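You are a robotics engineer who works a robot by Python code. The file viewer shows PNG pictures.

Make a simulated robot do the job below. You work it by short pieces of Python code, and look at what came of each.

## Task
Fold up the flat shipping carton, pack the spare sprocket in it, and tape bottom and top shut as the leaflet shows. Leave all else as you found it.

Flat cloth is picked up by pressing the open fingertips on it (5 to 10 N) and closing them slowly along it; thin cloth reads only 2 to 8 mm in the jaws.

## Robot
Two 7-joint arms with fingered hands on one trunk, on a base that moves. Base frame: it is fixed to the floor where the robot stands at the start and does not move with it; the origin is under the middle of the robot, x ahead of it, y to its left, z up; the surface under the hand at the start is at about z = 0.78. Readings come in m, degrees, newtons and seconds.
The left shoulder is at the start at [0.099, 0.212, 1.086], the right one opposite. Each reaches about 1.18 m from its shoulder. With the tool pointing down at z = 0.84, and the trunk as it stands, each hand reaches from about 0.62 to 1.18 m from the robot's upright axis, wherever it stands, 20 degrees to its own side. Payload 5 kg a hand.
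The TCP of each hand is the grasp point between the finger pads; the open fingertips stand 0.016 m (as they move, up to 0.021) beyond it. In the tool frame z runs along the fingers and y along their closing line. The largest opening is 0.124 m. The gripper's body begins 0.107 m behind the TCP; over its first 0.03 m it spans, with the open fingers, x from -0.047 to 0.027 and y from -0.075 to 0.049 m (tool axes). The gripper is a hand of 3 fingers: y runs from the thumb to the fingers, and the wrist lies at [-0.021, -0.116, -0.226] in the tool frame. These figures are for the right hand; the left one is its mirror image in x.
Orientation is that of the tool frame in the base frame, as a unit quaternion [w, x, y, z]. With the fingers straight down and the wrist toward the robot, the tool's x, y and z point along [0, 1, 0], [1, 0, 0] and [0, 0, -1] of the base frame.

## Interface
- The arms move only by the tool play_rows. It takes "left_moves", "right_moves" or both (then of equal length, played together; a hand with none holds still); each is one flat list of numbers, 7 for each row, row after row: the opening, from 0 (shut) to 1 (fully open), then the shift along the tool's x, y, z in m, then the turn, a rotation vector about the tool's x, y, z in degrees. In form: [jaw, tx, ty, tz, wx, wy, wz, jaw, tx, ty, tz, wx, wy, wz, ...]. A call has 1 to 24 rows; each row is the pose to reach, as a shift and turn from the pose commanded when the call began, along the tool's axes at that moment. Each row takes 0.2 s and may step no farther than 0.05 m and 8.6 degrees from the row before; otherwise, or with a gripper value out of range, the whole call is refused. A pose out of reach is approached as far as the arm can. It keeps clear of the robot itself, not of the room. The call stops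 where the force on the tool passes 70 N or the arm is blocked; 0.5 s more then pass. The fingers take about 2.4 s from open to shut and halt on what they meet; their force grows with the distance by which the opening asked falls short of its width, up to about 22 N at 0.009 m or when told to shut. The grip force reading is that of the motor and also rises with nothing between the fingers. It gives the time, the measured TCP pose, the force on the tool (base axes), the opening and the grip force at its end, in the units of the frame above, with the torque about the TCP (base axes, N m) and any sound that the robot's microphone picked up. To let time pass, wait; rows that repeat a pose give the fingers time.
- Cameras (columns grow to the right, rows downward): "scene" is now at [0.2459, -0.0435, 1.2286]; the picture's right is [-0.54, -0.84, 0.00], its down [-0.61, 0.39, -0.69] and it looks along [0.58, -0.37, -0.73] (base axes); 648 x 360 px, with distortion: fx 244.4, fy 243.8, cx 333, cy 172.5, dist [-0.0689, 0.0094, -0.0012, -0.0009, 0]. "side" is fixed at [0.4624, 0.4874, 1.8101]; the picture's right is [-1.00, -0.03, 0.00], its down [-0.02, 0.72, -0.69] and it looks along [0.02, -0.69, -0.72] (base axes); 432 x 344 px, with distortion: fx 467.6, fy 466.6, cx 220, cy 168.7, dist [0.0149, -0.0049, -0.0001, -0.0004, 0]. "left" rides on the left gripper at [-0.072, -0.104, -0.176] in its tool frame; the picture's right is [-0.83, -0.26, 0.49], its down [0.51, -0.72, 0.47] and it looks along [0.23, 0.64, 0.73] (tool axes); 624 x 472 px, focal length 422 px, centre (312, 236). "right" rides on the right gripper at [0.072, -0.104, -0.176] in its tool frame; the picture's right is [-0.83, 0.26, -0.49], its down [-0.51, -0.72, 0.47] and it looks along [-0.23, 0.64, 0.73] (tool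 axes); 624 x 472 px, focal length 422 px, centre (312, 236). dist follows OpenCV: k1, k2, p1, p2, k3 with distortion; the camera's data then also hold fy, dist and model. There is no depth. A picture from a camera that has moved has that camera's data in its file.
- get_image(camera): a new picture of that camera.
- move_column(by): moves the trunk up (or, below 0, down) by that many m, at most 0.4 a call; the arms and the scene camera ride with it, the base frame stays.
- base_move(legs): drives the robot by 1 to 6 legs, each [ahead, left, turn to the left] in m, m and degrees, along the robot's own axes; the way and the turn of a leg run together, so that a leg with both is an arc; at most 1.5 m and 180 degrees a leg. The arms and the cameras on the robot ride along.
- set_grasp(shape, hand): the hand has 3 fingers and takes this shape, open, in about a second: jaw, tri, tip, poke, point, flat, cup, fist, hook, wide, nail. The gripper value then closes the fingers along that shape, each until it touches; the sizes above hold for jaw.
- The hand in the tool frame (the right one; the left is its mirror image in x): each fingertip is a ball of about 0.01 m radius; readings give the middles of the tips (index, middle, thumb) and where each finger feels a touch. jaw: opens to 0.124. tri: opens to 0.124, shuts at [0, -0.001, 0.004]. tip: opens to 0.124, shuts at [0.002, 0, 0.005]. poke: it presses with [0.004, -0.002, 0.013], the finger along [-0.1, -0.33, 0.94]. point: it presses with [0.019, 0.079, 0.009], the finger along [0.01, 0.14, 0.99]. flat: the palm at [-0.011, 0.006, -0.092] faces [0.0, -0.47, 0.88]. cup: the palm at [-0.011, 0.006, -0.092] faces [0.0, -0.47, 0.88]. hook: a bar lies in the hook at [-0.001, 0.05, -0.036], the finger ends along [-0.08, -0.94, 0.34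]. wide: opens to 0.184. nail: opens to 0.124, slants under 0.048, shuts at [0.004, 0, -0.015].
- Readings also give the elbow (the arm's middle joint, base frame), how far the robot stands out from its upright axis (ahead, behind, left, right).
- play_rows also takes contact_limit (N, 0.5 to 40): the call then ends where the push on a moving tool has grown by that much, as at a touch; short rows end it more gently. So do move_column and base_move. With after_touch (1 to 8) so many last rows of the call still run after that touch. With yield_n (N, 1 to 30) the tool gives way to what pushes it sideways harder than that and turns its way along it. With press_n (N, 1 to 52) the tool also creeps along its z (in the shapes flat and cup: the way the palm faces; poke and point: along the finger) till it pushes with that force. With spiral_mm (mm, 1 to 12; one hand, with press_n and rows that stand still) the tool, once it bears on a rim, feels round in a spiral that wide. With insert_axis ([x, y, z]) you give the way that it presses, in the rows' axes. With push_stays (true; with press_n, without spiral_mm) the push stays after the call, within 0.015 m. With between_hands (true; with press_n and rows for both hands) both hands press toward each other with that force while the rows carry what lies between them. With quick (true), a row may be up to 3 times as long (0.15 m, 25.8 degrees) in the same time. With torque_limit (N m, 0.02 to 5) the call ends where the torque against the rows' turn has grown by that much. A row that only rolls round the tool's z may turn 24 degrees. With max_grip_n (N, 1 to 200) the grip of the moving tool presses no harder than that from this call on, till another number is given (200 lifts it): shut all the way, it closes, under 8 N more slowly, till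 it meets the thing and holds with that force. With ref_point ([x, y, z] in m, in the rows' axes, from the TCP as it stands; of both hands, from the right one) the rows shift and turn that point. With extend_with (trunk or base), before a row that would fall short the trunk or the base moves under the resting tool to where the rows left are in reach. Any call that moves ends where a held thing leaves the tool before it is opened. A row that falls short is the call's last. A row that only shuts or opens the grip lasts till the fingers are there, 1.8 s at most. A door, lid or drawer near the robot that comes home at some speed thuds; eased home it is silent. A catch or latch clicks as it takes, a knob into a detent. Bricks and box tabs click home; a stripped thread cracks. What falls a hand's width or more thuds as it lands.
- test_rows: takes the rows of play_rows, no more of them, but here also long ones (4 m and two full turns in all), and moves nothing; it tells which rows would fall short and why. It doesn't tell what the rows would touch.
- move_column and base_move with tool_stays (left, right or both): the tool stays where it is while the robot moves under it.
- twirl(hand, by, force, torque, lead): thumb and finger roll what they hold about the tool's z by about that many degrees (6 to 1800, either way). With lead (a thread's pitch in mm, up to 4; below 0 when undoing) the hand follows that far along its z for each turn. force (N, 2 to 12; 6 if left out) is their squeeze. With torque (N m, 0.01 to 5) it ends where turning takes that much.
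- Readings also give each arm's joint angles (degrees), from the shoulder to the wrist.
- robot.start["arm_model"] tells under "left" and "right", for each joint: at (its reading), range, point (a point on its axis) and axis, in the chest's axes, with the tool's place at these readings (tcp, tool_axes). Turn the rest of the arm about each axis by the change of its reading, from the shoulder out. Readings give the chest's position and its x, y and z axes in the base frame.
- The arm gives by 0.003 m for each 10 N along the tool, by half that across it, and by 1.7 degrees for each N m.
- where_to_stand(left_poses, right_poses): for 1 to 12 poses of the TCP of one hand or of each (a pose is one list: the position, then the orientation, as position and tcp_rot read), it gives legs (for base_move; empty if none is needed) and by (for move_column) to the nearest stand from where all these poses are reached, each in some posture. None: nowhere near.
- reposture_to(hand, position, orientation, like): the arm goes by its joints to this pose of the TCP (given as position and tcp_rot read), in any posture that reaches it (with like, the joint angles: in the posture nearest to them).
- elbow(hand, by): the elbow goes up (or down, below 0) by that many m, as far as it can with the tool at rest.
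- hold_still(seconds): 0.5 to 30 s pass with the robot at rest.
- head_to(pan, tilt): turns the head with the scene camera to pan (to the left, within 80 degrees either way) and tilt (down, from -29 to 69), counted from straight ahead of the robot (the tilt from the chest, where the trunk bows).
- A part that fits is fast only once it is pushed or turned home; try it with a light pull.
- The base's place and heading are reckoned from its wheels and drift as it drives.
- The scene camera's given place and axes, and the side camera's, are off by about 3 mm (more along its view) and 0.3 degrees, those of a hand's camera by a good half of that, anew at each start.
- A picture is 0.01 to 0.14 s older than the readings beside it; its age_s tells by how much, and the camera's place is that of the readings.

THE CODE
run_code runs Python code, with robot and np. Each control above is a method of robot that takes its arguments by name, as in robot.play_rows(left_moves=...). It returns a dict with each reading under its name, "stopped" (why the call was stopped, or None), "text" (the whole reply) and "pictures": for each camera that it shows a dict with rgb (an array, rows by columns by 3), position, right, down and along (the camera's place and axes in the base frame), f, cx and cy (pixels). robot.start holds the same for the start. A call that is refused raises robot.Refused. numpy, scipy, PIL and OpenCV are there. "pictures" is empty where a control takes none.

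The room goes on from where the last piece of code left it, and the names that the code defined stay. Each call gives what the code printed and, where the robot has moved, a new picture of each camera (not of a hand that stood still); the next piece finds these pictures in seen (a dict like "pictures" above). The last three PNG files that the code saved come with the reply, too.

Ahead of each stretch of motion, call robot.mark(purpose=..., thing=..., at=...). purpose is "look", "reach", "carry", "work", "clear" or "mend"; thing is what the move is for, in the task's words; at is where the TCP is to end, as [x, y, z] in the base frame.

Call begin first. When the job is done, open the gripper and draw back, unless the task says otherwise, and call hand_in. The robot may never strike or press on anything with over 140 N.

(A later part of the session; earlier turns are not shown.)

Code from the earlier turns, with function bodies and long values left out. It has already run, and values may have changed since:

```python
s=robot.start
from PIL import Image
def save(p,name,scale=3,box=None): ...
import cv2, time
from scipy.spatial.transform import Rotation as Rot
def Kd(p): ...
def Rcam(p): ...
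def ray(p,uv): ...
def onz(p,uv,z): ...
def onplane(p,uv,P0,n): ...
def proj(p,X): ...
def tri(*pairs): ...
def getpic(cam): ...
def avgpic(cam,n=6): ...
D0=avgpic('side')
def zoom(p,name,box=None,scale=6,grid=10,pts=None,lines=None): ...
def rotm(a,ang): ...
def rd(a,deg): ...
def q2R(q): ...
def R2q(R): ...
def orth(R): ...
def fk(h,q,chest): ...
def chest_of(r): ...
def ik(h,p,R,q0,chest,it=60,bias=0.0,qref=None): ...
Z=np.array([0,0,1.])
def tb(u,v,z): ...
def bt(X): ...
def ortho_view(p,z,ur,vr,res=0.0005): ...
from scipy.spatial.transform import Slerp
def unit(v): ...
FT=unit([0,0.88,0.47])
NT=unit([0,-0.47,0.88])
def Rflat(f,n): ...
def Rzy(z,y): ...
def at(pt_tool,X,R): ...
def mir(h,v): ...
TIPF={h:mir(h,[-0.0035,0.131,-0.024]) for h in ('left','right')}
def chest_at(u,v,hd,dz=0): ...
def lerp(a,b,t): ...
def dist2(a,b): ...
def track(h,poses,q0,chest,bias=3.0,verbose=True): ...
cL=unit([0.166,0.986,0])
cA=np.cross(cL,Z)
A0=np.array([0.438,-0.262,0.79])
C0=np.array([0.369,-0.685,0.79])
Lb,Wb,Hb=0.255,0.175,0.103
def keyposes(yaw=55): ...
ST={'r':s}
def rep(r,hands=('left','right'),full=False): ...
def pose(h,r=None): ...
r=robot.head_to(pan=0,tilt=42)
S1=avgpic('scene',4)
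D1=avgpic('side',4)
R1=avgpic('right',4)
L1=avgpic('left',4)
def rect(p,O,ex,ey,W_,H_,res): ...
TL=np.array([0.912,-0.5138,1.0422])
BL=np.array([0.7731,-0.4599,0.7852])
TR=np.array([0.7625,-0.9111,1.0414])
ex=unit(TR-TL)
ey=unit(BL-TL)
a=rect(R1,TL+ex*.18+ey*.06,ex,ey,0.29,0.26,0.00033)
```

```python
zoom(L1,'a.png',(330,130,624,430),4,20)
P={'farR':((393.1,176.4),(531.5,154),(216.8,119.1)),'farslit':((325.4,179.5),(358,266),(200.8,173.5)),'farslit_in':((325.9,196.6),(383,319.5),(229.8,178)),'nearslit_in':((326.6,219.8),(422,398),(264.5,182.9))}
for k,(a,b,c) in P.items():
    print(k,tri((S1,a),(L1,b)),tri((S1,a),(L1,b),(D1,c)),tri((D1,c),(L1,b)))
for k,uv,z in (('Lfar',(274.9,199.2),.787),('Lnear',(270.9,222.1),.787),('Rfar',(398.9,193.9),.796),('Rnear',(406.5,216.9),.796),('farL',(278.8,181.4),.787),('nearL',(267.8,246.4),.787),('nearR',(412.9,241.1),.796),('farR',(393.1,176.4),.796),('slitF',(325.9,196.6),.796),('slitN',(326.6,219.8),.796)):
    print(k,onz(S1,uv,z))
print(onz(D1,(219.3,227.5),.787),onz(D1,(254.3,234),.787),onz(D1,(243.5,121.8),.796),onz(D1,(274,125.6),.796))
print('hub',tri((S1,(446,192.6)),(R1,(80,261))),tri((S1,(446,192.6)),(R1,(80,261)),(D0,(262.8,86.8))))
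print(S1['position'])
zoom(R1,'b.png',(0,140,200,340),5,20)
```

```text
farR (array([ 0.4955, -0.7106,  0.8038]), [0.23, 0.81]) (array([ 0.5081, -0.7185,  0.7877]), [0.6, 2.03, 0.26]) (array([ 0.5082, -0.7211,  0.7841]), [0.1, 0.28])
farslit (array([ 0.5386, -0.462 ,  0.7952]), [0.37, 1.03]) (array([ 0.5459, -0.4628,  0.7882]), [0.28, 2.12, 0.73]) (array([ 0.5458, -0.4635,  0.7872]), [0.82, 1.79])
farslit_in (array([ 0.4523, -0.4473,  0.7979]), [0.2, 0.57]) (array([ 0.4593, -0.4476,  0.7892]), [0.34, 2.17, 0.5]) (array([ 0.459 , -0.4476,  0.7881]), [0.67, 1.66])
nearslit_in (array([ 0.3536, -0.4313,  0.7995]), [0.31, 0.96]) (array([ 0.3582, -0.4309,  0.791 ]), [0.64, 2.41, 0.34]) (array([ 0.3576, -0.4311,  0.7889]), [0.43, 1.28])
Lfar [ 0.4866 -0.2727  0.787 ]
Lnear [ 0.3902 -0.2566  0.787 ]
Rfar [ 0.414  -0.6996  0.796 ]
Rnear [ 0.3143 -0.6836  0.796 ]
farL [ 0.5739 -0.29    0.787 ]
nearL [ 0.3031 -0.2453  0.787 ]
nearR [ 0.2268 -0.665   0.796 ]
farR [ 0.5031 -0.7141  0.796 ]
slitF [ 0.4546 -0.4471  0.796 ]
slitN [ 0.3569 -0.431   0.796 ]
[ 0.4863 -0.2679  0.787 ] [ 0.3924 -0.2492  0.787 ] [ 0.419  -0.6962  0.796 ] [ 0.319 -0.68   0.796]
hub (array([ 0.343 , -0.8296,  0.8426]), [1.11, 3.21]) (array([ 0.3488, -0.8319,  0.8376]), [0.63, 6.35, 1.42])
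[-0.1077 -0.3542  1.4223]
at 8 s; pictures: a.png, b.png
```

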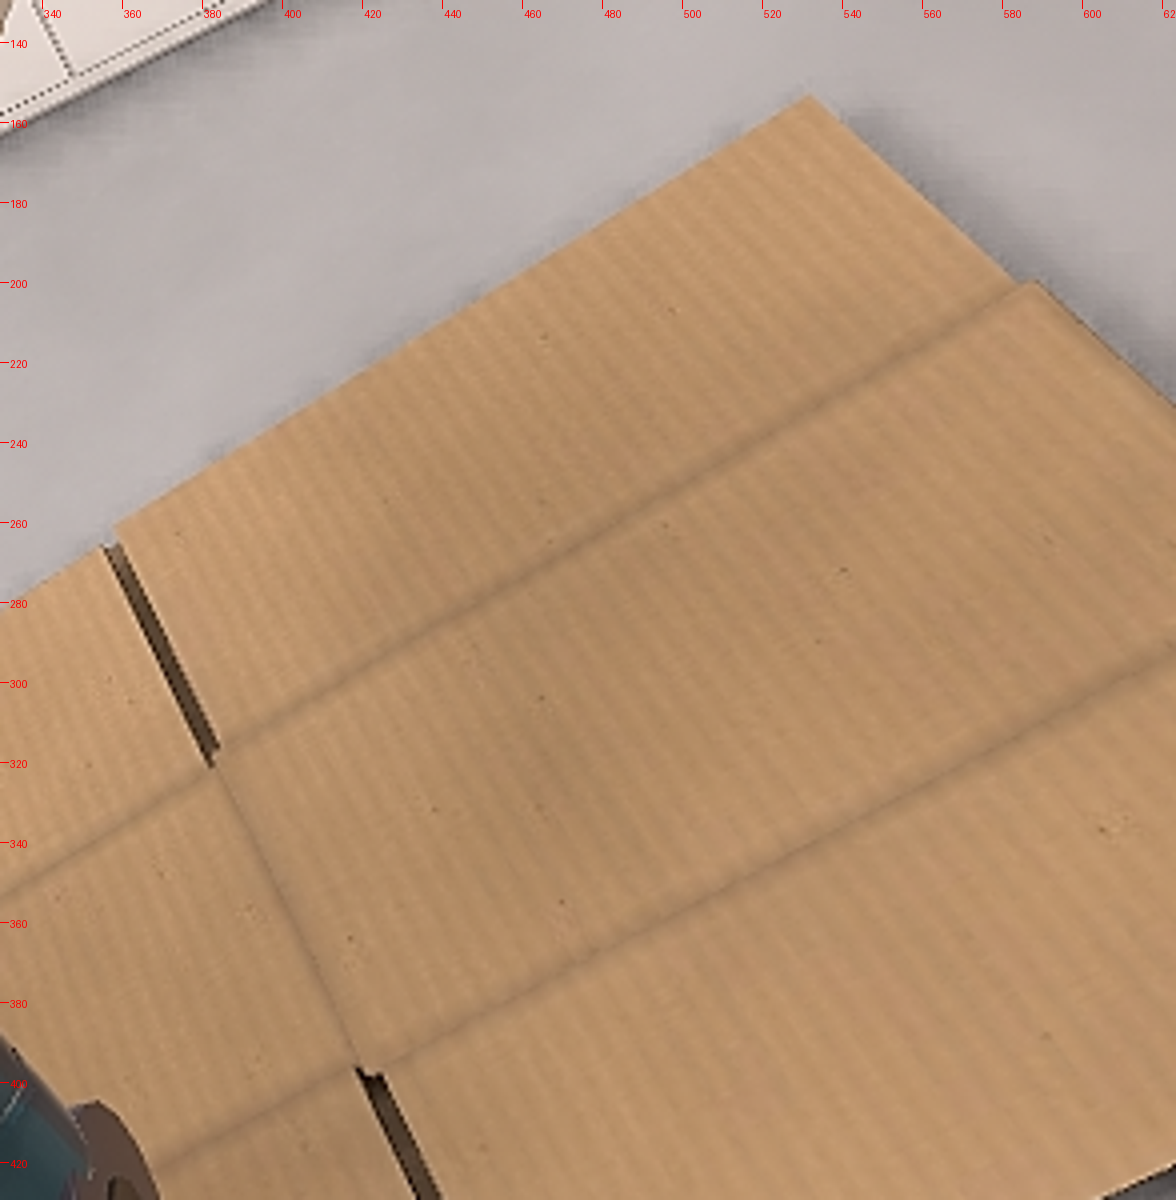

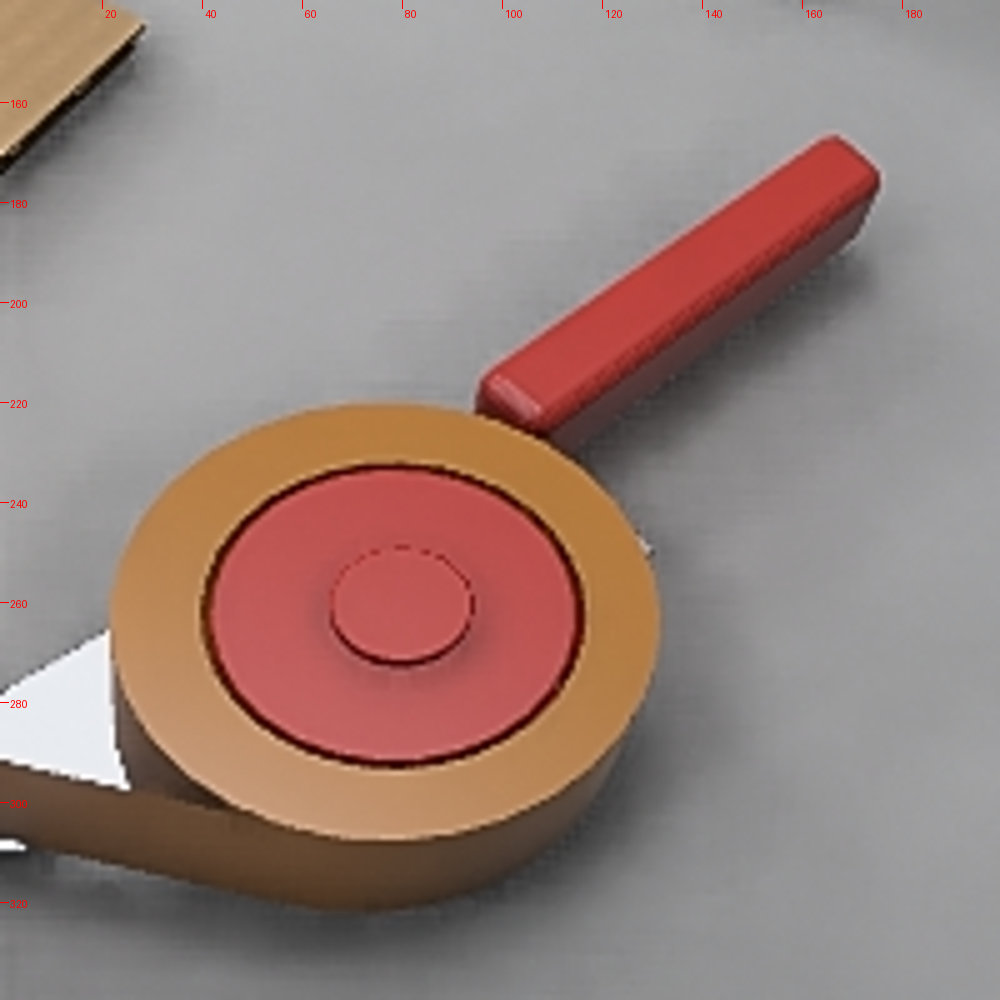

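```python
from scipy.interpolate import PchipInterpolator
H2=('left','right')
CMD={h:pose(h) for h in H2}; JAW={'left':1.0,'right':1.0}
def rows_from(base,poses,jaws):
    out=[]
    for (p,R),j in zip(poses,jaws):
        out+=[float(np.clip(j,0,1))]+[float(x) for x in base[1].T@(p-base[0])]+[float(x) for x in np.degrees(Rot.from_matrix(base[1].T@R).as_rotvec())]
    return out
def sample(wps,v=0.04,w=7.0,ease=True,jaws=None):
    # wps: {hand:[pose0,pose1,...]} equal lengths -> dense rows
    n=len(next(iter(wps.values())))
    c=[max([1e-3]+[max(dist2(W[i],W[i+1])[0]/v,dist2(W[i],W[i+1])[1]/w) for W in wps.values()]) for i in range(n-1)]
    T=np.r_[0,np.cumsum(c)]; N=max(1,int(np.ceil(T[-1]+(1.0 if ease and T[-1]>1.5 else 0))))
    while True:
        st=np.ones(N)
        if ease and N>2: st[0]=st[-1]=0.5
        ts=np.cumsum(st)/st.sum()*T[-1]; ts[-1]=T[-1]
        out={};jo={};ok=True
        for h,W in wps.items():
            P_=np.array([x[0] for x in W])
            ps=PchipInterpolator(T,P_)(ts) if n>2 else P_[0]+np.outer(ts/T[-1],P_[1]-P_[0])
            Rs=Slerp(T,Rot.from_matrix([x[1] for x in W]))(ts).as_matrix()
            out[h]=list(zip(ps,Rs)); seq=[W[0]]+out[h]
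            for a,b in zip(seq,seq[1:]):
                d,an=dist2(a,b)
                if d>0.048 or an>8.3: ok=False
            jo[h]=np.interp(ts,T,jaws[h]) if jaws and h in jaws else np.full(N,JAW[h])
        if ok: return out,jo
        N+=1
def play(dense,jo=None,base=None,**kw):
    base=dict(base or {h:pose(h) for h in dense}); N=len(next(iter(dense.values())))
    if jo is None: jo={h:[JAW[h]]*N for h in dense}
    k=int(np.ceil(N/24)); edges=np.linspace(0,N,k+1).round().astype(int)
    for a,b in zip(edges,edges[1:]):
        args={h+'_moves':rows_from(base[h],dense[h][a:b],jo[h][a:b]) for h in dense}
        r=robot.play_rows(**args,**kw); ST['r']=r
        for h in dense:
            JAW[h]=float(jo[h][b-1])
            base[h]=dense[h][b-1]; CMD[h]=pose(h,r) if r['stopped'] else base[h]
        if r['stopped']: break
    return r
def go(L=None,R=None,v=0.04,w=7.0,jl=None,jr=None,cmd=False,ease=True,show=True,**kw):
    wps={};jaws={}
    for h,W,j in (('left',L,jl),('right',R,jr)):
        if W is None: continue
        if isinstance(W,tuple): W=[W]
        wps[h]=[CMD[h] if cmd else pose(h)]+list(W)
        if j is not None: jaws[h]=[JAW[h]]+(list(j) if np.ndim(j) else [j]*len(W))
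    dense,jo=sample(wps,v,w,ease,jaws)
    r=play(dense,jo,{h:wps[h][0] for h in wps},**kw)
    if show: rep(r,tuple(wps))
    return r
def test(L=None,R=None):
    args={}
    for h,W in (('left',L),('right',R)):
        if W is None: continue
        if isinstance(W,tuple): W=[W]
        args[h+'_moves']=rows_from(pose(h),W,[JAW[h]]*len(W))
    print(robot.test_rows(**args)['text'])
def sh(P_,d): return (P_[0]+np.array(d,float),P_[1])
A0=np.array([0.4384,-0.2647,0]);C0=np.array([0.364,-0.6916,0]); cL=unit(A0-C0); cA=np.cross(cL,Z); Lb,Wb,Hb=0.256,0.177,0.10
def Rhand(h,pitch,toe=0,lean=0,fw=None):
    fw=cA if fw is None else fw; lf=np.cross(Z,fw)
    inw=-lf if h=='left' else lf
    p=np.radians(pitch); f=np.cos(p)*fw-np.sin(p)*Z; n=inw.copy()
    t=np.radians(toe); f,n=np.cos(t)*f+np.sin(t)*n,np.cos(t)*n-np.sin(t)*f
    Rl=rd(np.cross(inw,Z),lean)   # palm turns upward
    return Rl@Rflat(f,n)
Lp=[at(TIPF['left'],A0+cL*0.03+Z*0.83,Rhand('left',45,8))]; Rp=[at(TIPF['right'],C0-cL*0.025+Z*0.83,Rhand('right',60,4))]
for th in (0,30,60,90,110):
    sl=0.10*min(th/60,1); C=C0+cL*sl; D=C+cL*Wb; A=D+Lb*(np.cos(np.radians(th))*cL+np.sin(np.radians(th))*Z)
    Lp.append(at(TIPF['left'],A+cL*0.01+Z*0.79,Rhand('left',45-th*0.2,8))); Rp.append(at(TIPF['right'],C-cL*0.01+Z*0.79,Rhand('right',60-th*0.2,4+th*0.05,th*0.25)))
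c=C0+cL*(0.10+Wb/2)
for pitch,zc in ((10,0.908),(55,0.98),(100,0.925)):
    f=rd(cL,pitch)@cA
    Lp.append(at(TIPF['left'],c+Z*zc+cL*(Wb/2+.01)+f*0.035,Rhand('left',pitch)));Rp.append(at(TIPF['right'],c+Z*zc-cL*(Wb/2+.01)+f*0.035,Rhand('right',pitch)))
ch=chest_of(ST['r'])
track('left',Lp,ST['r']['left_joint angles'],ch); track('right',Rp,ST['r']['right_joint angles'],ch)
test(Lp,Rp)
```

```text
l [ 37.  57. -28. 123.  53. -43. 122.] err 0.000 elbow [-0.52  0.03  1.  ] wrist [-0.13 -0.19  1.03]
l [ 35.  51. -28. 121.  49. -44. 119.] err 0.000 elbow [-0.52 -0.    0.96] wrist [-0.13 -0.21  0.99]
l [ 34.  54. -17. 130.  52. -50. 120.] err 0.000 elbow [-0.52  0.01  0.98] wrist [-0.15 -0.2   1.09]
l [ 41.  47. -16. 136.  46. -60. 124.] err 0.000 elbow [-0.47 -0.02  0.95] wrist [-0.16 -0.25  1.16]
l [ 47.  27. -26. 137.  26. -71. 124.] err 0.000 elbow [-0.38 -0.14  0.87] wrist [-0.15 -0.37  1.17]
l [ 45.  16. -34. 134.  12. -69. 121.] err 0.000 elbow [-0.37 -0.23  0.83] wrist [-0.14 -0.46  1.13]
l [ 25.  16. -26. 121.  -2. -34. 111.] err 0.000 elbow [-0.53 -0.26  0.8 ] wrist [-0.14 -0.42  0.94]
l [  55.   11.  -21.  123.   30. -101.  124.] err 0.000 elbow [-0.29 -0.26  0.86] wrist [-0.04 -0.4   1.2 ]
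l [  79.   22.  -40.   90.   76. -105.  146.] err 0.000 elbow [-0.19 -0.16  1.01] wrist [ 0.16 -0.35  1.2 ]
r [-37. 125.  30. 115.  83. -10. 139.] err 0.000 elbow [-0.14 -1.12  1.37] wrist [ 0.06 -0.84  1.09]
r [-48. 123.  40. 113.  70. -14. 147.] err 0.000 elbow [-0.13 -1.13  1.31] wrist [ 0.06 -0.83  1.05]
r [-64. 118.  56. 115.  47. -10. 163.] err 0.000 elbow [-0.15 -1.15  1.24] wrist [ 0.03 -0.82  1.01]
r [-64. 120.  54. 113.  40.  -0. 170.] err 0.050 elbow [-0.14 -1.14  1.24] wrist [ 0.03 -0.82  1.  ]
r [-60. 127.  35. 113.  99.  33. 112.] err 0.000 elbow [-0.1  -1.11  1.26] wrist [-0.01 -0.83  0.92]
r [-61. 131.  30. 111.  96.  46. 116.] err 0.000 elbow [-0.09 -1.08  1.25] wrist [-0.02 -0.84  0.89]
r [-59. 139.  34. 122. 137.  65.  50.] err 0.000 elbow [-0.05 -1.03  1.27] wrist [-0.07 -0.73  0.94]
r [-22. 145.  21. 121. 162.   9.  77.] err 0.045 elbow [-0.11 -1.    1.51] wrist [ 0.04 -0.74  1.18]
r [-48. 143.  58.  89. 133. -61. 123.] err 0.056 elbow [-0.04 -0.99  1.35] wrist [ 0.23 -0.67  1.2 ]
right hand would fall short: row 8, 9 (row 8: joint 2, 5 at its end (1 is at the shoulder); short by 0.046 m and 20.0 degrees; another posture of the arm reaches the last pose; with extend_with the robot looks for a place from which the rows are in reach)
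left fingertips at the last pose, as now bent (base frame): [[0.417, -0.463, 0.928], [0.392, -0.459, 0.931], [0.419, -0.53, 1.055]]
right fingertips at the last pose, as now bent (base frame): [[0.402, -0.553, 0.929], [0.377, -0.548, 0.932], [0.426, -0.491, 1.056]]
at 8 s; pictures: scene, side
```

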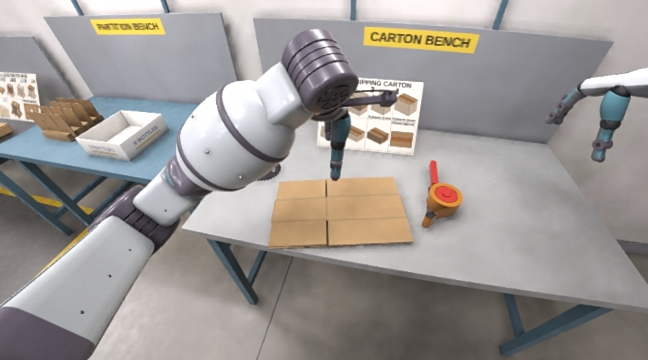

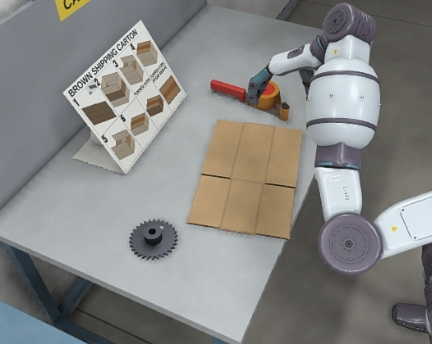

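```python
def jpath(h,q1,pts_tool,q0=None,n=9):
    q0=np.array(ST['r'][h+'_joint angles'] if q0 is None else q0); ch=chest_of(ST['r'])
    for t in np.linspace(0,1,n):
        p,R,pts,_=fk(h,q0*(1-t)+np.array(q1)*t,ch)
        print('%.2f'%t,[np.round(bt(p+R@x),2) for x in pts_tool],'wrist',np.round(bt(pts[5]),2),'elb',np.round(bt(pts[3]),2))
Rh=at(TIPF['right'],C0-cL*0.025+Z*0.90,Rhand('right',60,4))
q,ep,er,pts=ik('right',*Rh,[37,57,-28,123,53,-43,122],ch); print(q,ep,er)
jpath('right',q,[TIPF['right']])
qR_like=q
_=track('right',Rp,q,ch)
```

```text
[ 57.1514  57.6778 -31.0542 117.736   73.4597 -66.1713 121.3883] 4.346049077195465e-05 0.003900276933880131
0.00 [array([ 0.28, -1.  ,  1.17])] wrist [ 0.04 -1.06  1.37] elb [-0.36 -1.25  1.34]
0.12 [array([ 0.28, -1.01,  1.13])] wrist [ 0.04 -1.06  1.33] elb [-0.36 -1.26  1.29]
0.25 [array([ 0.28, -1.  ,  1.08])] wrist [ 0.04 -1.06  1.29] elb [-0.35 -1.26  1.25]
0.38 [array([ 0.27, -0.98,  1.04])] wrist [ 0.04 -1.04  1.26] elb [-0.34 -1.25  1.21]
0.50 [array([ 0.26, -0.95,  1.  ])] wrist [ 0.05 -1.01  1.23] elb [-0.33 -1.24  1.17]
0.62 [array([ 0.26, -0.91,  0.97])] wrist [ 0.05 -0.98  1.2 ] elb [-0.31 -1.23  1.13]
0.75 [array([ 0.24, -0.85,  0.94])] wrist [ 0.06 -0.94  1.18] elb [-0.29 -1.21  1.1 ]
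0.88 [array([ 0.23, -0.79,  0.91])] wrist [ 0.06 -0.89  1.17] elb [-0.26 -1.18  1.07]
1.00 [array([ 0.21, -0.73,  0.9 ])] wrist [ 0.06 -0.84  1.16] elb [-0.23 -1.15  1.05]
r [ 52.  56. -33. 115.  70. -61. 118.] err 0.000 elbow [-0.25 -1.15  1.02] wrist [ 0.06 -0.84  1.09]
r [ 49.  54. -34. 113.  66. -59. 118.] err 0.000 elbow [-0.26 -1.14  1.  ] wrist [ 0.06 -0.83  1.05]
r [ 43.  51. -31. 115.  67. -48. 115.] err 0.000 elbow [-0.28 -1.13  0.97] wrist [ 0.03 -0.82  1.01]
r [ 37.  47. -29. 115.  67. -38. 110.] err 0.000 elbow [-0.31 -1.11  0.94] wrist [ 0.   -0.8   0.97]
r [ 32.  48. -28. 113.  83. -25.  94.] err 0.000 elbow [-0.34 -1.12  0.93] wrist [-0.01 -0.83  0.92]
r [ 27.  45. -24. 111.  99. -22.  75.] err 0.000 elbow [-0.37 -1.11  0.91] wrist [-0.02 -0.84  0.89]
r [ 22.  23. -16. 122.  24. -30.  93.] err 0.000 elbow [-0.43 -0.97  0.81] wrist [-0.07 -0.73  0.94]
r [ 54.  24. -17. 123.  45. -95. 121.] err 0.000 elbow [-0.2  -0.94  0.89] wrist [ 0.03 -0.71  1.2 ]
r [  83.   33.  -46.   89.   86. -102.  138.] err 0.000 elbow [-0.07 -0.96  1.06] wrist [ 0.23 -0.67  1.2 ]
at 8 s; pictures: none, as the robot has not moved
```

```python
def tips(h,r=None):
    r=r or ST['r']; p,R=pose(h,r); return np.array(r[h+'_fingertips'])@R.T+p
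robot.mark(purpose='reach',thing='flat shipping carton (right fold)',at=[float(x) for x in Rh[0]])
r=robot.set_grasp(shape='flat',hand='right'); ST['r']=r; print(r['right_fingertips'])
r=robot.reposture_to(hand='right',position=[float(x) for x in Rh[0]],orientation=R2q(Rh[1]),like=[float(x) for x in qR_like]); rep(r)
Lh=at(TIPF['left'],A0+cL*0.028+Z*0.90,Rhand('left',45,8))
robot.mark(purpose='reach',thing='flat shipping carton (left fold)',at=[float(x) for x in Lh[0]])
r=robot.set_grasp(shape='flat',hand='left'); ST['r']=r; print(r['left_fingertips'])
go(L=Lh)
print(tips('left'),tips('right'))
```

```text
[[0.0151, 0.1127, -0.0222], [-0.0149, 0.1252, -0.0164], [0.0606, 0.0644, -0.056]]
l t=11.8 uvz [ 0.0768 -0.4904  1.0836] F [0.0, -0.3, -0.3] M [0.01, 0.0, 0.04] w 0.1236 g 0.0 q [  85   23  -50  122   36 -115   63]
r t=11.8 uvz [ 0.1413 -0.6631  0.9968] F [-0.6, 0.2, 0.5] M [-0.01, -0.01, 0.01] w 0.1192 g 0.0 q [ 57  58 -31 118  74 -66 121]
[[-0.0151, 0.115, -0.0251], [0.0149, 0.129, -0.0215], [-0.0586, 0.0648, -0.0549]]
l t=16.2 uvz [ 0.0462 -0.3309  0.9847] F [-0.2, -0.9, -0.5] M [-0.01, 0.02, -0.02] w 0.0 g 0.0 q [ 34  45 -11 127  56 -62 114]
   left joints allow a turn about the tool's z of [360.0, -80.0]
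[[ 0.4438 -0.241   0.9249]
 [ 0.4347 -0.2348  0.8934]
 [ 0.4333 -0.2234  0.9892]] [[ 0.3681 -0.7196  0.9226]
 [ 0.3479 -0.716   0.8941]
 [ 0.3697 -0.7253  0.9889]]
at 16 s; pictures: scene, right, left, side
```

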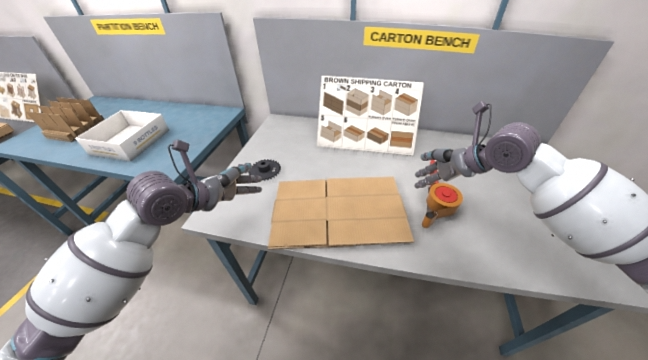

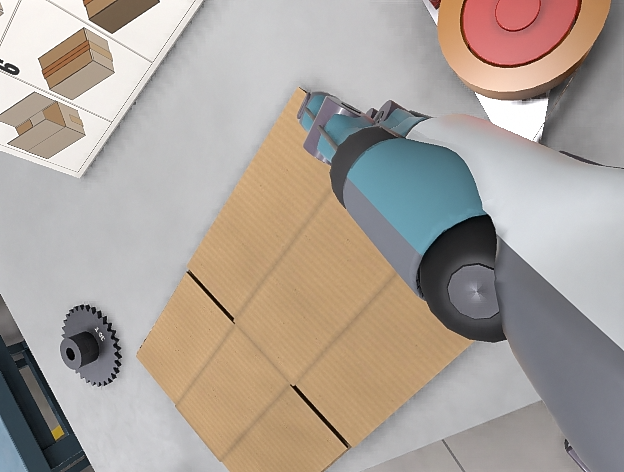

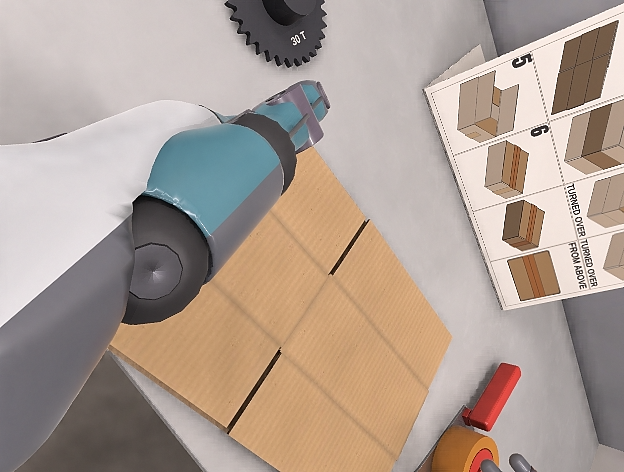

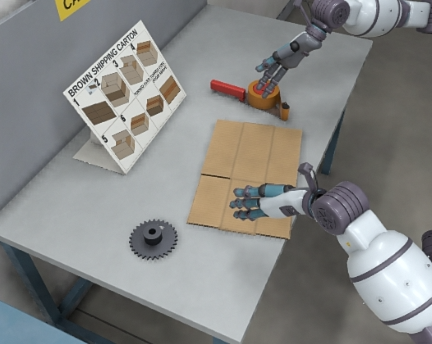

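```python
L2=seen['left'];R2=seen['right'];S2=seen['scene']
print(ST['r']['left_fingertips'],ST['r']['right_fingertips'])
zoom(R2,'a.png',(120,70,420,472),3.5,20)
zoom(L2,'b.png',(200,130,540,472),3.5,20)
```

```text
[[-0.0151, 0.115, -0.0251], [0.0142, 0.1308, -0.0242], [-0.0511, 0.0686, -0.0584]] [[0.0164, 0.1179, -0.0307], [-0.0156, 0.131, -0.0245], [0.0517, 0.0689, -0.0586]]
at 16 s; pictures: a.png, b.png
```

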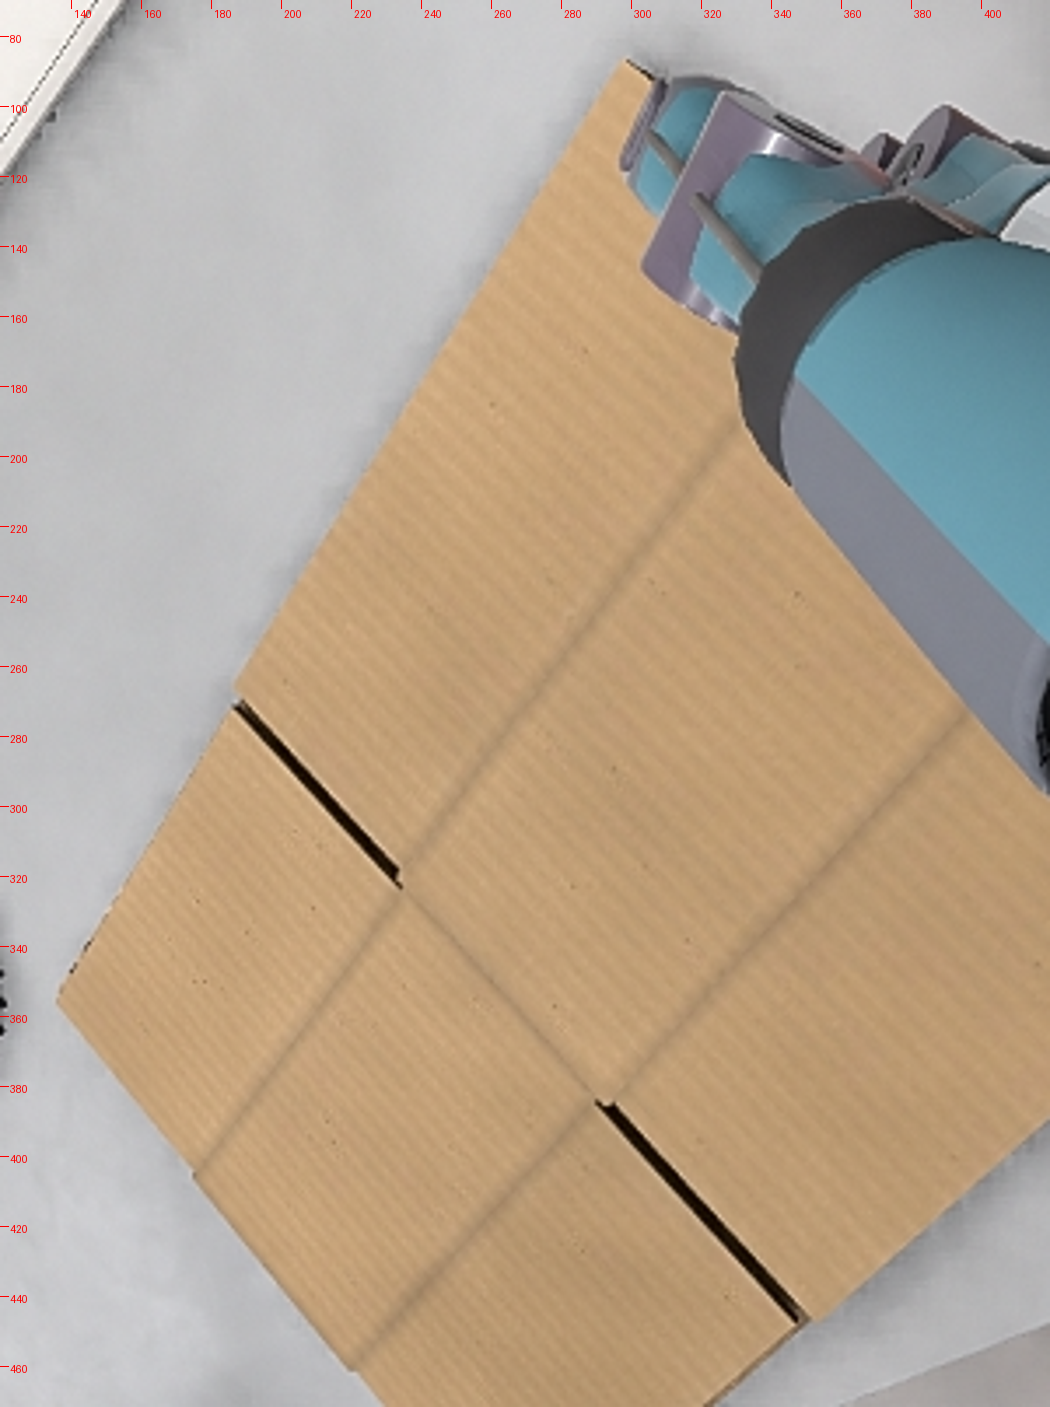

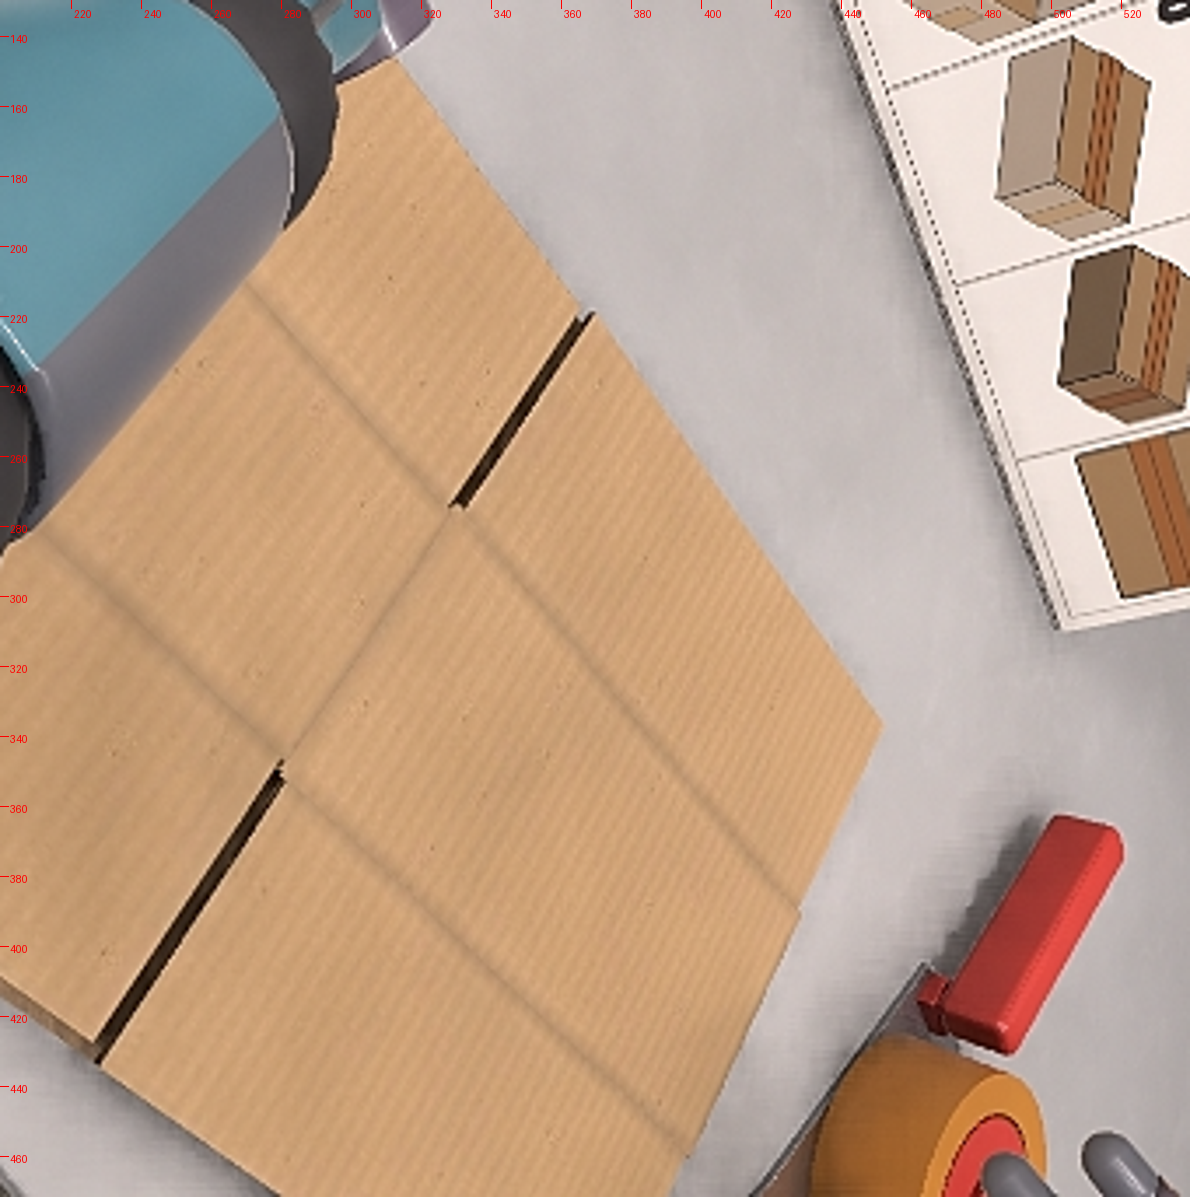

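```python
print(tri((R2,(233.8,322.1)),(L2,(329.2,273.8))),tri((R2,(233.8,322.1)),(L2,(329.2,273.8)),(L1,(382,320.5))))
print(tri((R2,(291.8,384.4)),(L2,(279.8,348.6))))
print('farR',tri((R2,(298.4,86.4)),(L2,(452.1,335.8))),tri((R2,(298.4,86.4)),(L2,(452.1,335.8)),(L1,(531.3,153)),(R1,(28.5,145))))
print('nearslit',tri((R2,(347.2,447.8)),(L2,(226.1,427.2))))
print('Cfar',tri((L2,(428.4,390.1)),(L1,(588,199.5))))
for z in (0.785,0.79): print(z,'A',onz(R2,[(174.6,405.5),(220.1,460.9),(135.5,355.2)],z))
for z in (0.79,0.795): print(z,'C',onz(L2,[(428.4,390.1),(396.9,460.1)],z))
```

```text
(array([ 0.455 , -0.4394,  0.7949]), [2.36, 2.48]) (array([ 0.4548, -0.4422,  0.7941]), [2.97, 3.28, 3.0])
(array([ 0.3573, -0.4243,  0.7942]), [2.26, 2.54])
farR (array([ 0.5045, -0.7105,  0.7932]), [3.47, 2.25]) (array([ 0.5025, -0.7125,  0.7932]), [2.76, 3.62, 4.01, 3.32])
nearslit (array([ 0.2706, -0.4082,  0.7948]), [2.82, 3.39])
Cfar (array([ 0.4175, -0.7097,  0.7864]), [1.51, 2.08])
0.785 A [[ 0.4821 -0.2596  0.785 ]
 [ 0.3872 -0.2445  0.785 ]
 [ 0.5721 -0.2775  0.785 ]]
0.79 A [[ 0.4796 -0.2657  0.79  ]
 [ 0.3858 -0.2508  0.79  ]
 [ 0.5684 -0.2834  0.79  ]]
0.79 C [[ 0.4187 -0.7058  0.79  ]
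 [ 0.3153 -0.6898  0.79  ]]
0.795 C [[ 0.4173 -0.698   0.795 ]
 [ 0.3154 -0.6822  0.795 ]]
at 16 s; pictures: none, as the robot has not moved
```

```python
MID={'left':np.array([0.0142,0.1308,-0.0242]),'right':np.array([-0.0156,0.131,-0.0245])}
A0=np.array([0.436,-0.258,0]);C0=np.array([0.366,-0.692,0]); cL=unit([0.166,0.986,0]); cA=np.cross(cL,Z)
RL0=Rhand('left',45,8);RR0=Rhand('right',60,4)
robot.mark(purpose='reach',thing='flat shipping carton (both folds)',at=[0.436,-0.24,0.79])
go(L=at(MID['left'],A0+cL*0.02+Z*0.802,RL0),R=at(MID['right'],C0-cL*0.02+Z*0.802,RR0),v=0.03)
go(L=at(MID['left'],A0+cL*0.02+Z*0.784,RL0),R=at(MID['right'],C0-cL*0.02+Z*0.784,RR0),v=0.002,contact_limit=2.0,ease=False)
print(tips('left')[1],tips('right')[1])
print(ST['r']['text'])
```

```text
l t=17.7 uvz [ 0.0535 -0.332   0.8915] F [0.6, 0.5, 0.1] M [-0.01, 0.02, -0.01] w 0.0 g 0.0 q [ 29  42 -14 121  53 -54 108]
r t=17.7 uvz [ 0.1536 -0.6539  0.9052] F [0.3, -0.6, 1.0] M [0.01, -0.01, 0.05] w 0.1192 g 0.0 q [ 52  54 -34 112  68 -60 116]
   left joints allow a turn about the tool's z of [360.0, -140.0]
   right joints allow a turn about the tool's z of [90.0, -60.0]
STOPPED: stopped in row 8 (right hand): the force on the tool changed by as much as was asked; the commanded pose now lies on the row's line, as far along as the tool got
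l t=19.8 uvz [ 0.0514 -0.3335  0.8833] F [0.2, -0.2, 1.0] M [0.04, -0.1, -0.02] w 0.0 g 0.0 q [ 28  42 -14 121  52 -53 108]
r t=19.8 uvz [ 0.1543 -0.6551  0.8944] F [0.3, 0.0, 0.2] M [-0.08, -0.01, 0.06] w 0.1192 g 0.0 q [ 51  54 -34 112  68 -59 116]
   left_touch [None, [0.0203, 0.1432, -0.0245], None]
   right_touch [None, [-0.0209, 0.142, -0.0225], None]
   left joints allow a turn about the tool's z of [360.0, -100.0]
   right joints allow a turn about the tool's z of [120.0, -60.0]
   stopped in row 8 (right hand) the force on the tool changed by as much as was asked; the commanded pose now lies on the row's line, as far along as the tool got
[ 0.4386 -0.2383  0.7925] [ 0.3635 -0.7123  0.792 ]
time: 19.8
left_position: [0.3571, -0.2932, 0.8833]
left_tcp_rot: [0.268, 0.283, 0.736, -0.553]
left_wrist_force: [0.2, -0.2, 1.0]
left_moment: [0.04, -0.1, -0.02]
left_width: 0.0
left_gripper_force: 0.0
left_shape: flat
left_fingertips: [[-0.0151, 0.115, -0.0251], [0.0142, 0.1308, -0.0242], [-0.0511, 0.0686, -0.0584]]
left_touch: [-, [0.0203, 0.1432, -0.0245], -]
left_joint angles: [28.3, 41.9, -14.5, 120.7, 52.1, -53.3, 107.9]
left_elbow: [-0.0911, 0.1786, 0.9018]
right_position: [0.3356, -0.6302, 0.8944]
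right_tcp_rot: [-0.504, 0.821, 0.072, 0.261]
right_wrist_force: [0.3, 0.0, 0.2]
right_moment: [-0.08, -0.01, 0.06]
right_width: 0.1192
right_gripper_force: 0.0
right_shape: flat
right_fingertips: [[0.0164, 0.1179, -0.0307], [-0.0156, 0.131, -0.0245], [0.0517, 0.0689, -0.0586]]
right_touch: [-, [-0.0209, 0.142, -0.0225], -]
right_joint angles: [51.4, 53.9, -34.2, 111.6, 68.0, -59.2, 116.0]
right_elbow: [-0.2143, -0.928, 1.0074]
left joints allow a turn about the tool's z of: [360.0, -100.0]
right joints allow a turn about the tool's z of: [120.0, -60.0]
trunk travel left (down, up): [-0.454, 0.11]
robot x, y, heading: [-0.316, -0.3075, -11.8]
stands out: [0.786, 0.26, 0.62, 0.684]
chest position: [-0.2677, -0.3211, 1.2685]
chest axes: [[0.8847, -0.1857, -0.4276], [0.2055, 0.9787, 0.0001], [0.4185, -0.088, 0.904]]
head pan, tilt: [0.0, 42.1]
stopped in row 8 (right hand): the force on the tool changed by as much as was asked; the commanded pose now lies on the row's line, as far along as the tool got
at 20 s; pictures: scene, right, left, side
```

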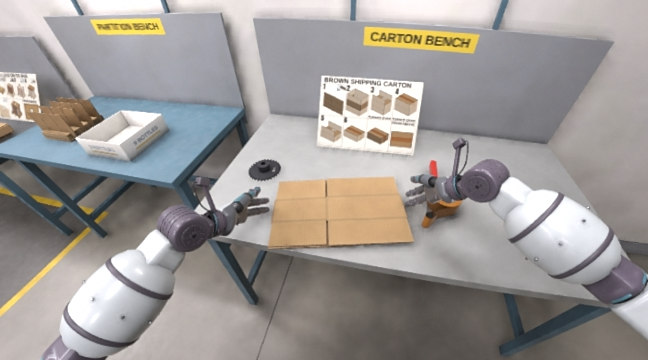

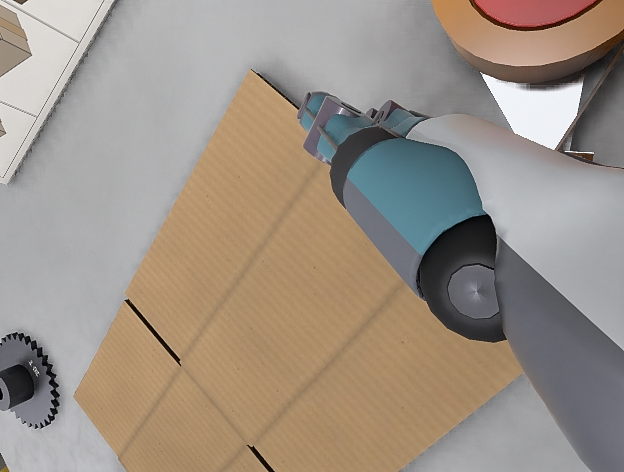

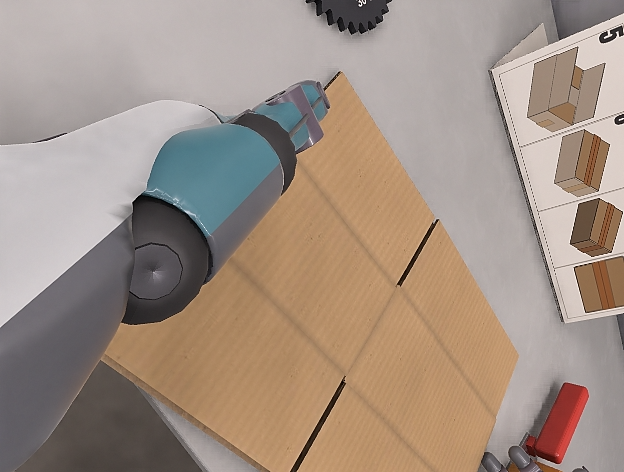

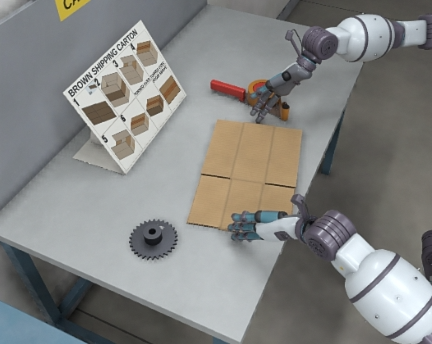

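```python
def touches(h,r=None):
    r=r or ST['r']; p,R=pose(h,r); t=r.get(h+'_touch')
    return None if t is None else [None if x is None else np.round(R@np.array(x)+p,4) for x in t]
def rep(r,hands=H2,full=False):
    ST['r']=r
    if r.get('stopped'): print('STOPPED:',r['stopped'])
    for h in hands:
        print(h[0],'t=%.1f'%r['time'],'p',r[h+'_position'],'F',r[h+'_wrist_force'],'M',r[h+'_moment'],'w',r[h+'_width'],'g',r[h+'_gripper_force'],'q',np.round(r[h+'_joint angles']).astype(int))
        if r.get(h+'_touch'): print('   touch',touches(h,r))
    known=set(s.keys())
    for k,v in r.items():
        if k not in known and 'touch' not in k[-6:] and 'joints allow' not in k and not k.startswith('stopped'): print('  ',k,v)
    if full: print(r['text'])
print(touches('left'),touches('right'))
R3=seen['right']; L3=seen['left']
zoom(R3,'a.png',(470,40,624,190),7,10)
robot.mark(purpose='work',thing='flat shipping carton: open it into a sleeve',at=[0.41,-0.42,1.03])
go(L=sh(pose('left'),-cL*0.022+Z*0.0004),R=sh(pose('right'),cL*0.022+Z*0.0004),v=0.0015,contact_limit=4.0,ease=False)
print(tips('left')[1],tips('right')[1],np.linalg.norm(tips('left')[1]-tips('right')[1]))
```

```text
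[None, array([ 0.4431, -0.2345,  0.78  ]), None] [None, array([ 0.3638, -0.7151,  0.7799]), None]
STOPPED: stopped in row 15 (left hand): the force on the tool changed by as much as was asked; the commanded pose now lies on the row's line, as far along as the tool got
l t=23.7 p [0.3551, -0.3131, 0.8838] F [-1.1, 4.3, 5.0] M [0.72, -0.34, 0.42] w 0.0 g 0.1 q [ 29  40 -16 122  47 -56 111]
   touch [None, array([ 0.4386, -0.2532,  0.7859]), None]
r t=23.7 p [0.3384, -0.6102, 0.8961] F [0.0, -2.9, -0.9] M [-0.21, 0.05, -0.12] w 0.1192 g 0.1 q [ 52  52 -35 113  65 -60 118]
   touch [None, array([ 0.3686, -0.6841,  0.794 ]), None]
[ 0.4377 -0.2539  0.7948] [ 0.3668 -0.6925  0.7944] 0.4443085694260611
at 24 s; pictures: scene, right, left, side, a.png
```

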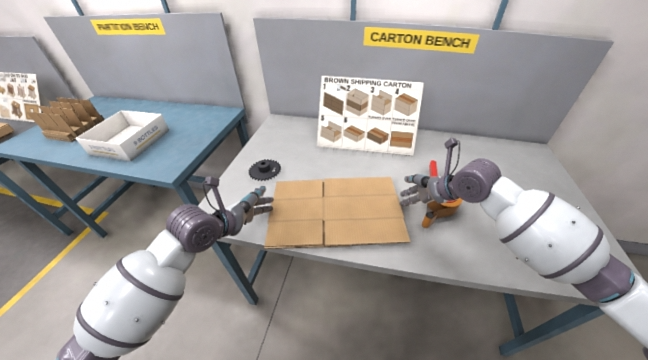

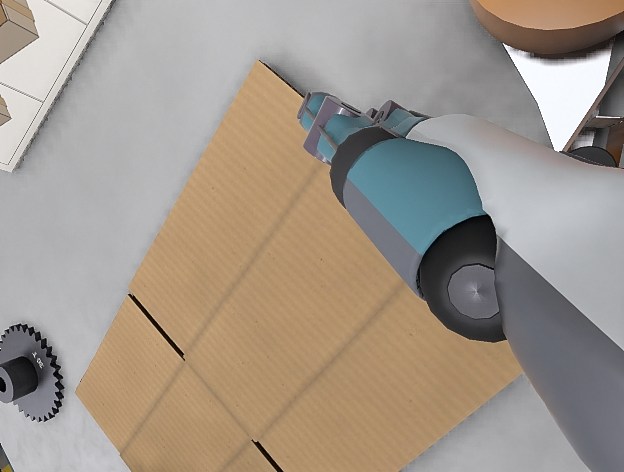

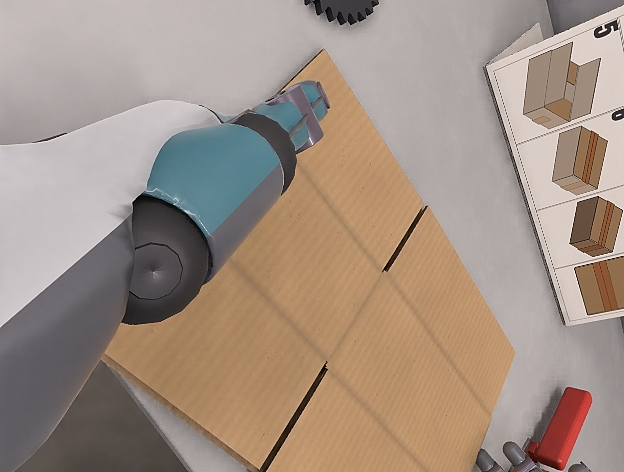

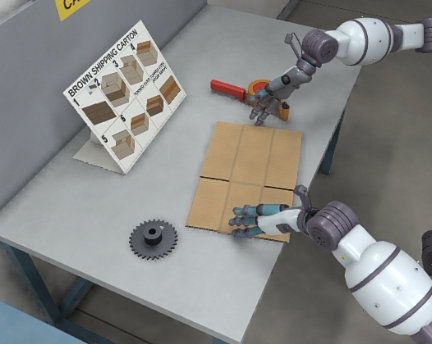

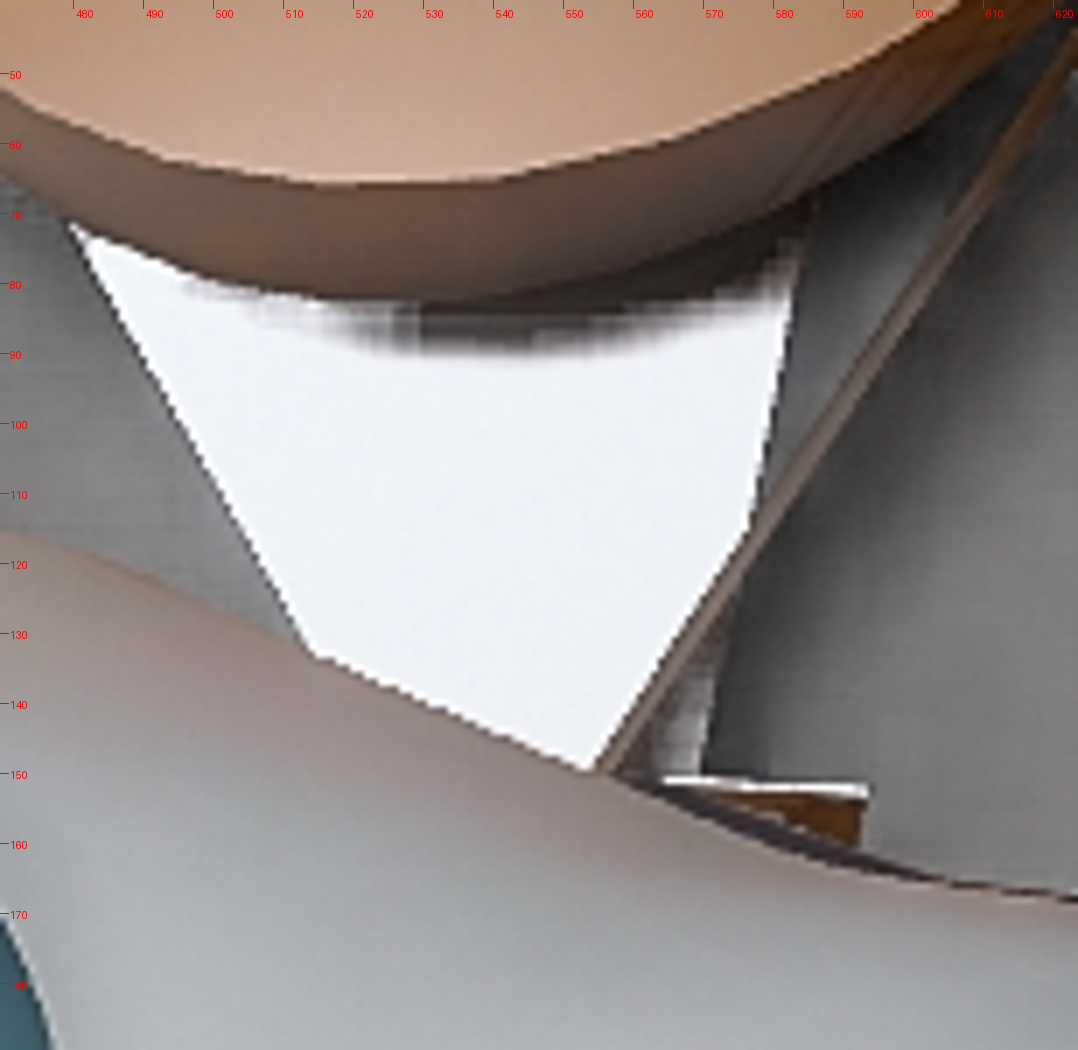

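```python
R4=seen['right']
zoom(R4,'a.png',(520,60,624,180),9,10)
PR0=pose('right'); PL0=pose('left')
def arcC(th,delta):
    t=np.radians(th); t0=np.radians(3.0)
    d=0.179*(-(np.cos(t)-np.cos(t0))*cL+(np.sin(t)-np.sin(t0))*Z)
    return d+cL*delta
go(R=[sh(PR0,arcC(th,dl)) for th,dl in ((5,0.002),(9,0.004),(15,0.005))],L=[PL0]*3,v=0.006,ease=False)
r=robot.hold_still(seconds=0.5); rep(r)
S_=getpic('scene'); zoom(S_,'b.png',(230,140,470,270),6)
```

```text
l t=25.6 p [0.3555, -0.3125, 0.8852] F [1.3, 5.0, 5.0] M [0.81, -0.44, 0.33] w 0.0 g 0.1 q [ 29  40 -16 122  47 -56 111]
   touch [None, array([ 0.4398, -0.2512,  0.7872]), None]
r t=25.6 p [0.3406, -0.6033, 0.9327] F [-1.3, -8.0, 0.6] M [-0.76, 0.14, -0.31] w 0.1192 g 0.0 q [ 55  52 -34 115  65 -64 122]
   touch [None, array([ 0.3699, -0.6809,  0.83  ]), None]
l t=26.1 p [0.3564, -0.3114, 0.8849] F [1.5, 5.8, 4.0] M [0.82, -0.53, 0.41] w 0.0 g 0.0 q [ 29  40 -16 122  46 -56 111]
   touch [None, array([ 0.4408, -0.2523,  0.7858]), None]
r t=26.1 p [0.3405, -0.6032, 0.9327] F [-1.5, -7.6, 0.4] M [-0.76, 0.14, -0.31] w 0.1192 g 0.0 q [ 55  52 -34 115  65 -64 122]
   touch [None, array([ 0.3704, -0.6811,  0.8311]), None]
   left_mean force [1.96, 6.24, 4.83]
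   right_mean force [-1.16, -6.88, 0.23]
at 26 s; pictures: scene, right, side, a.png, b.png
```

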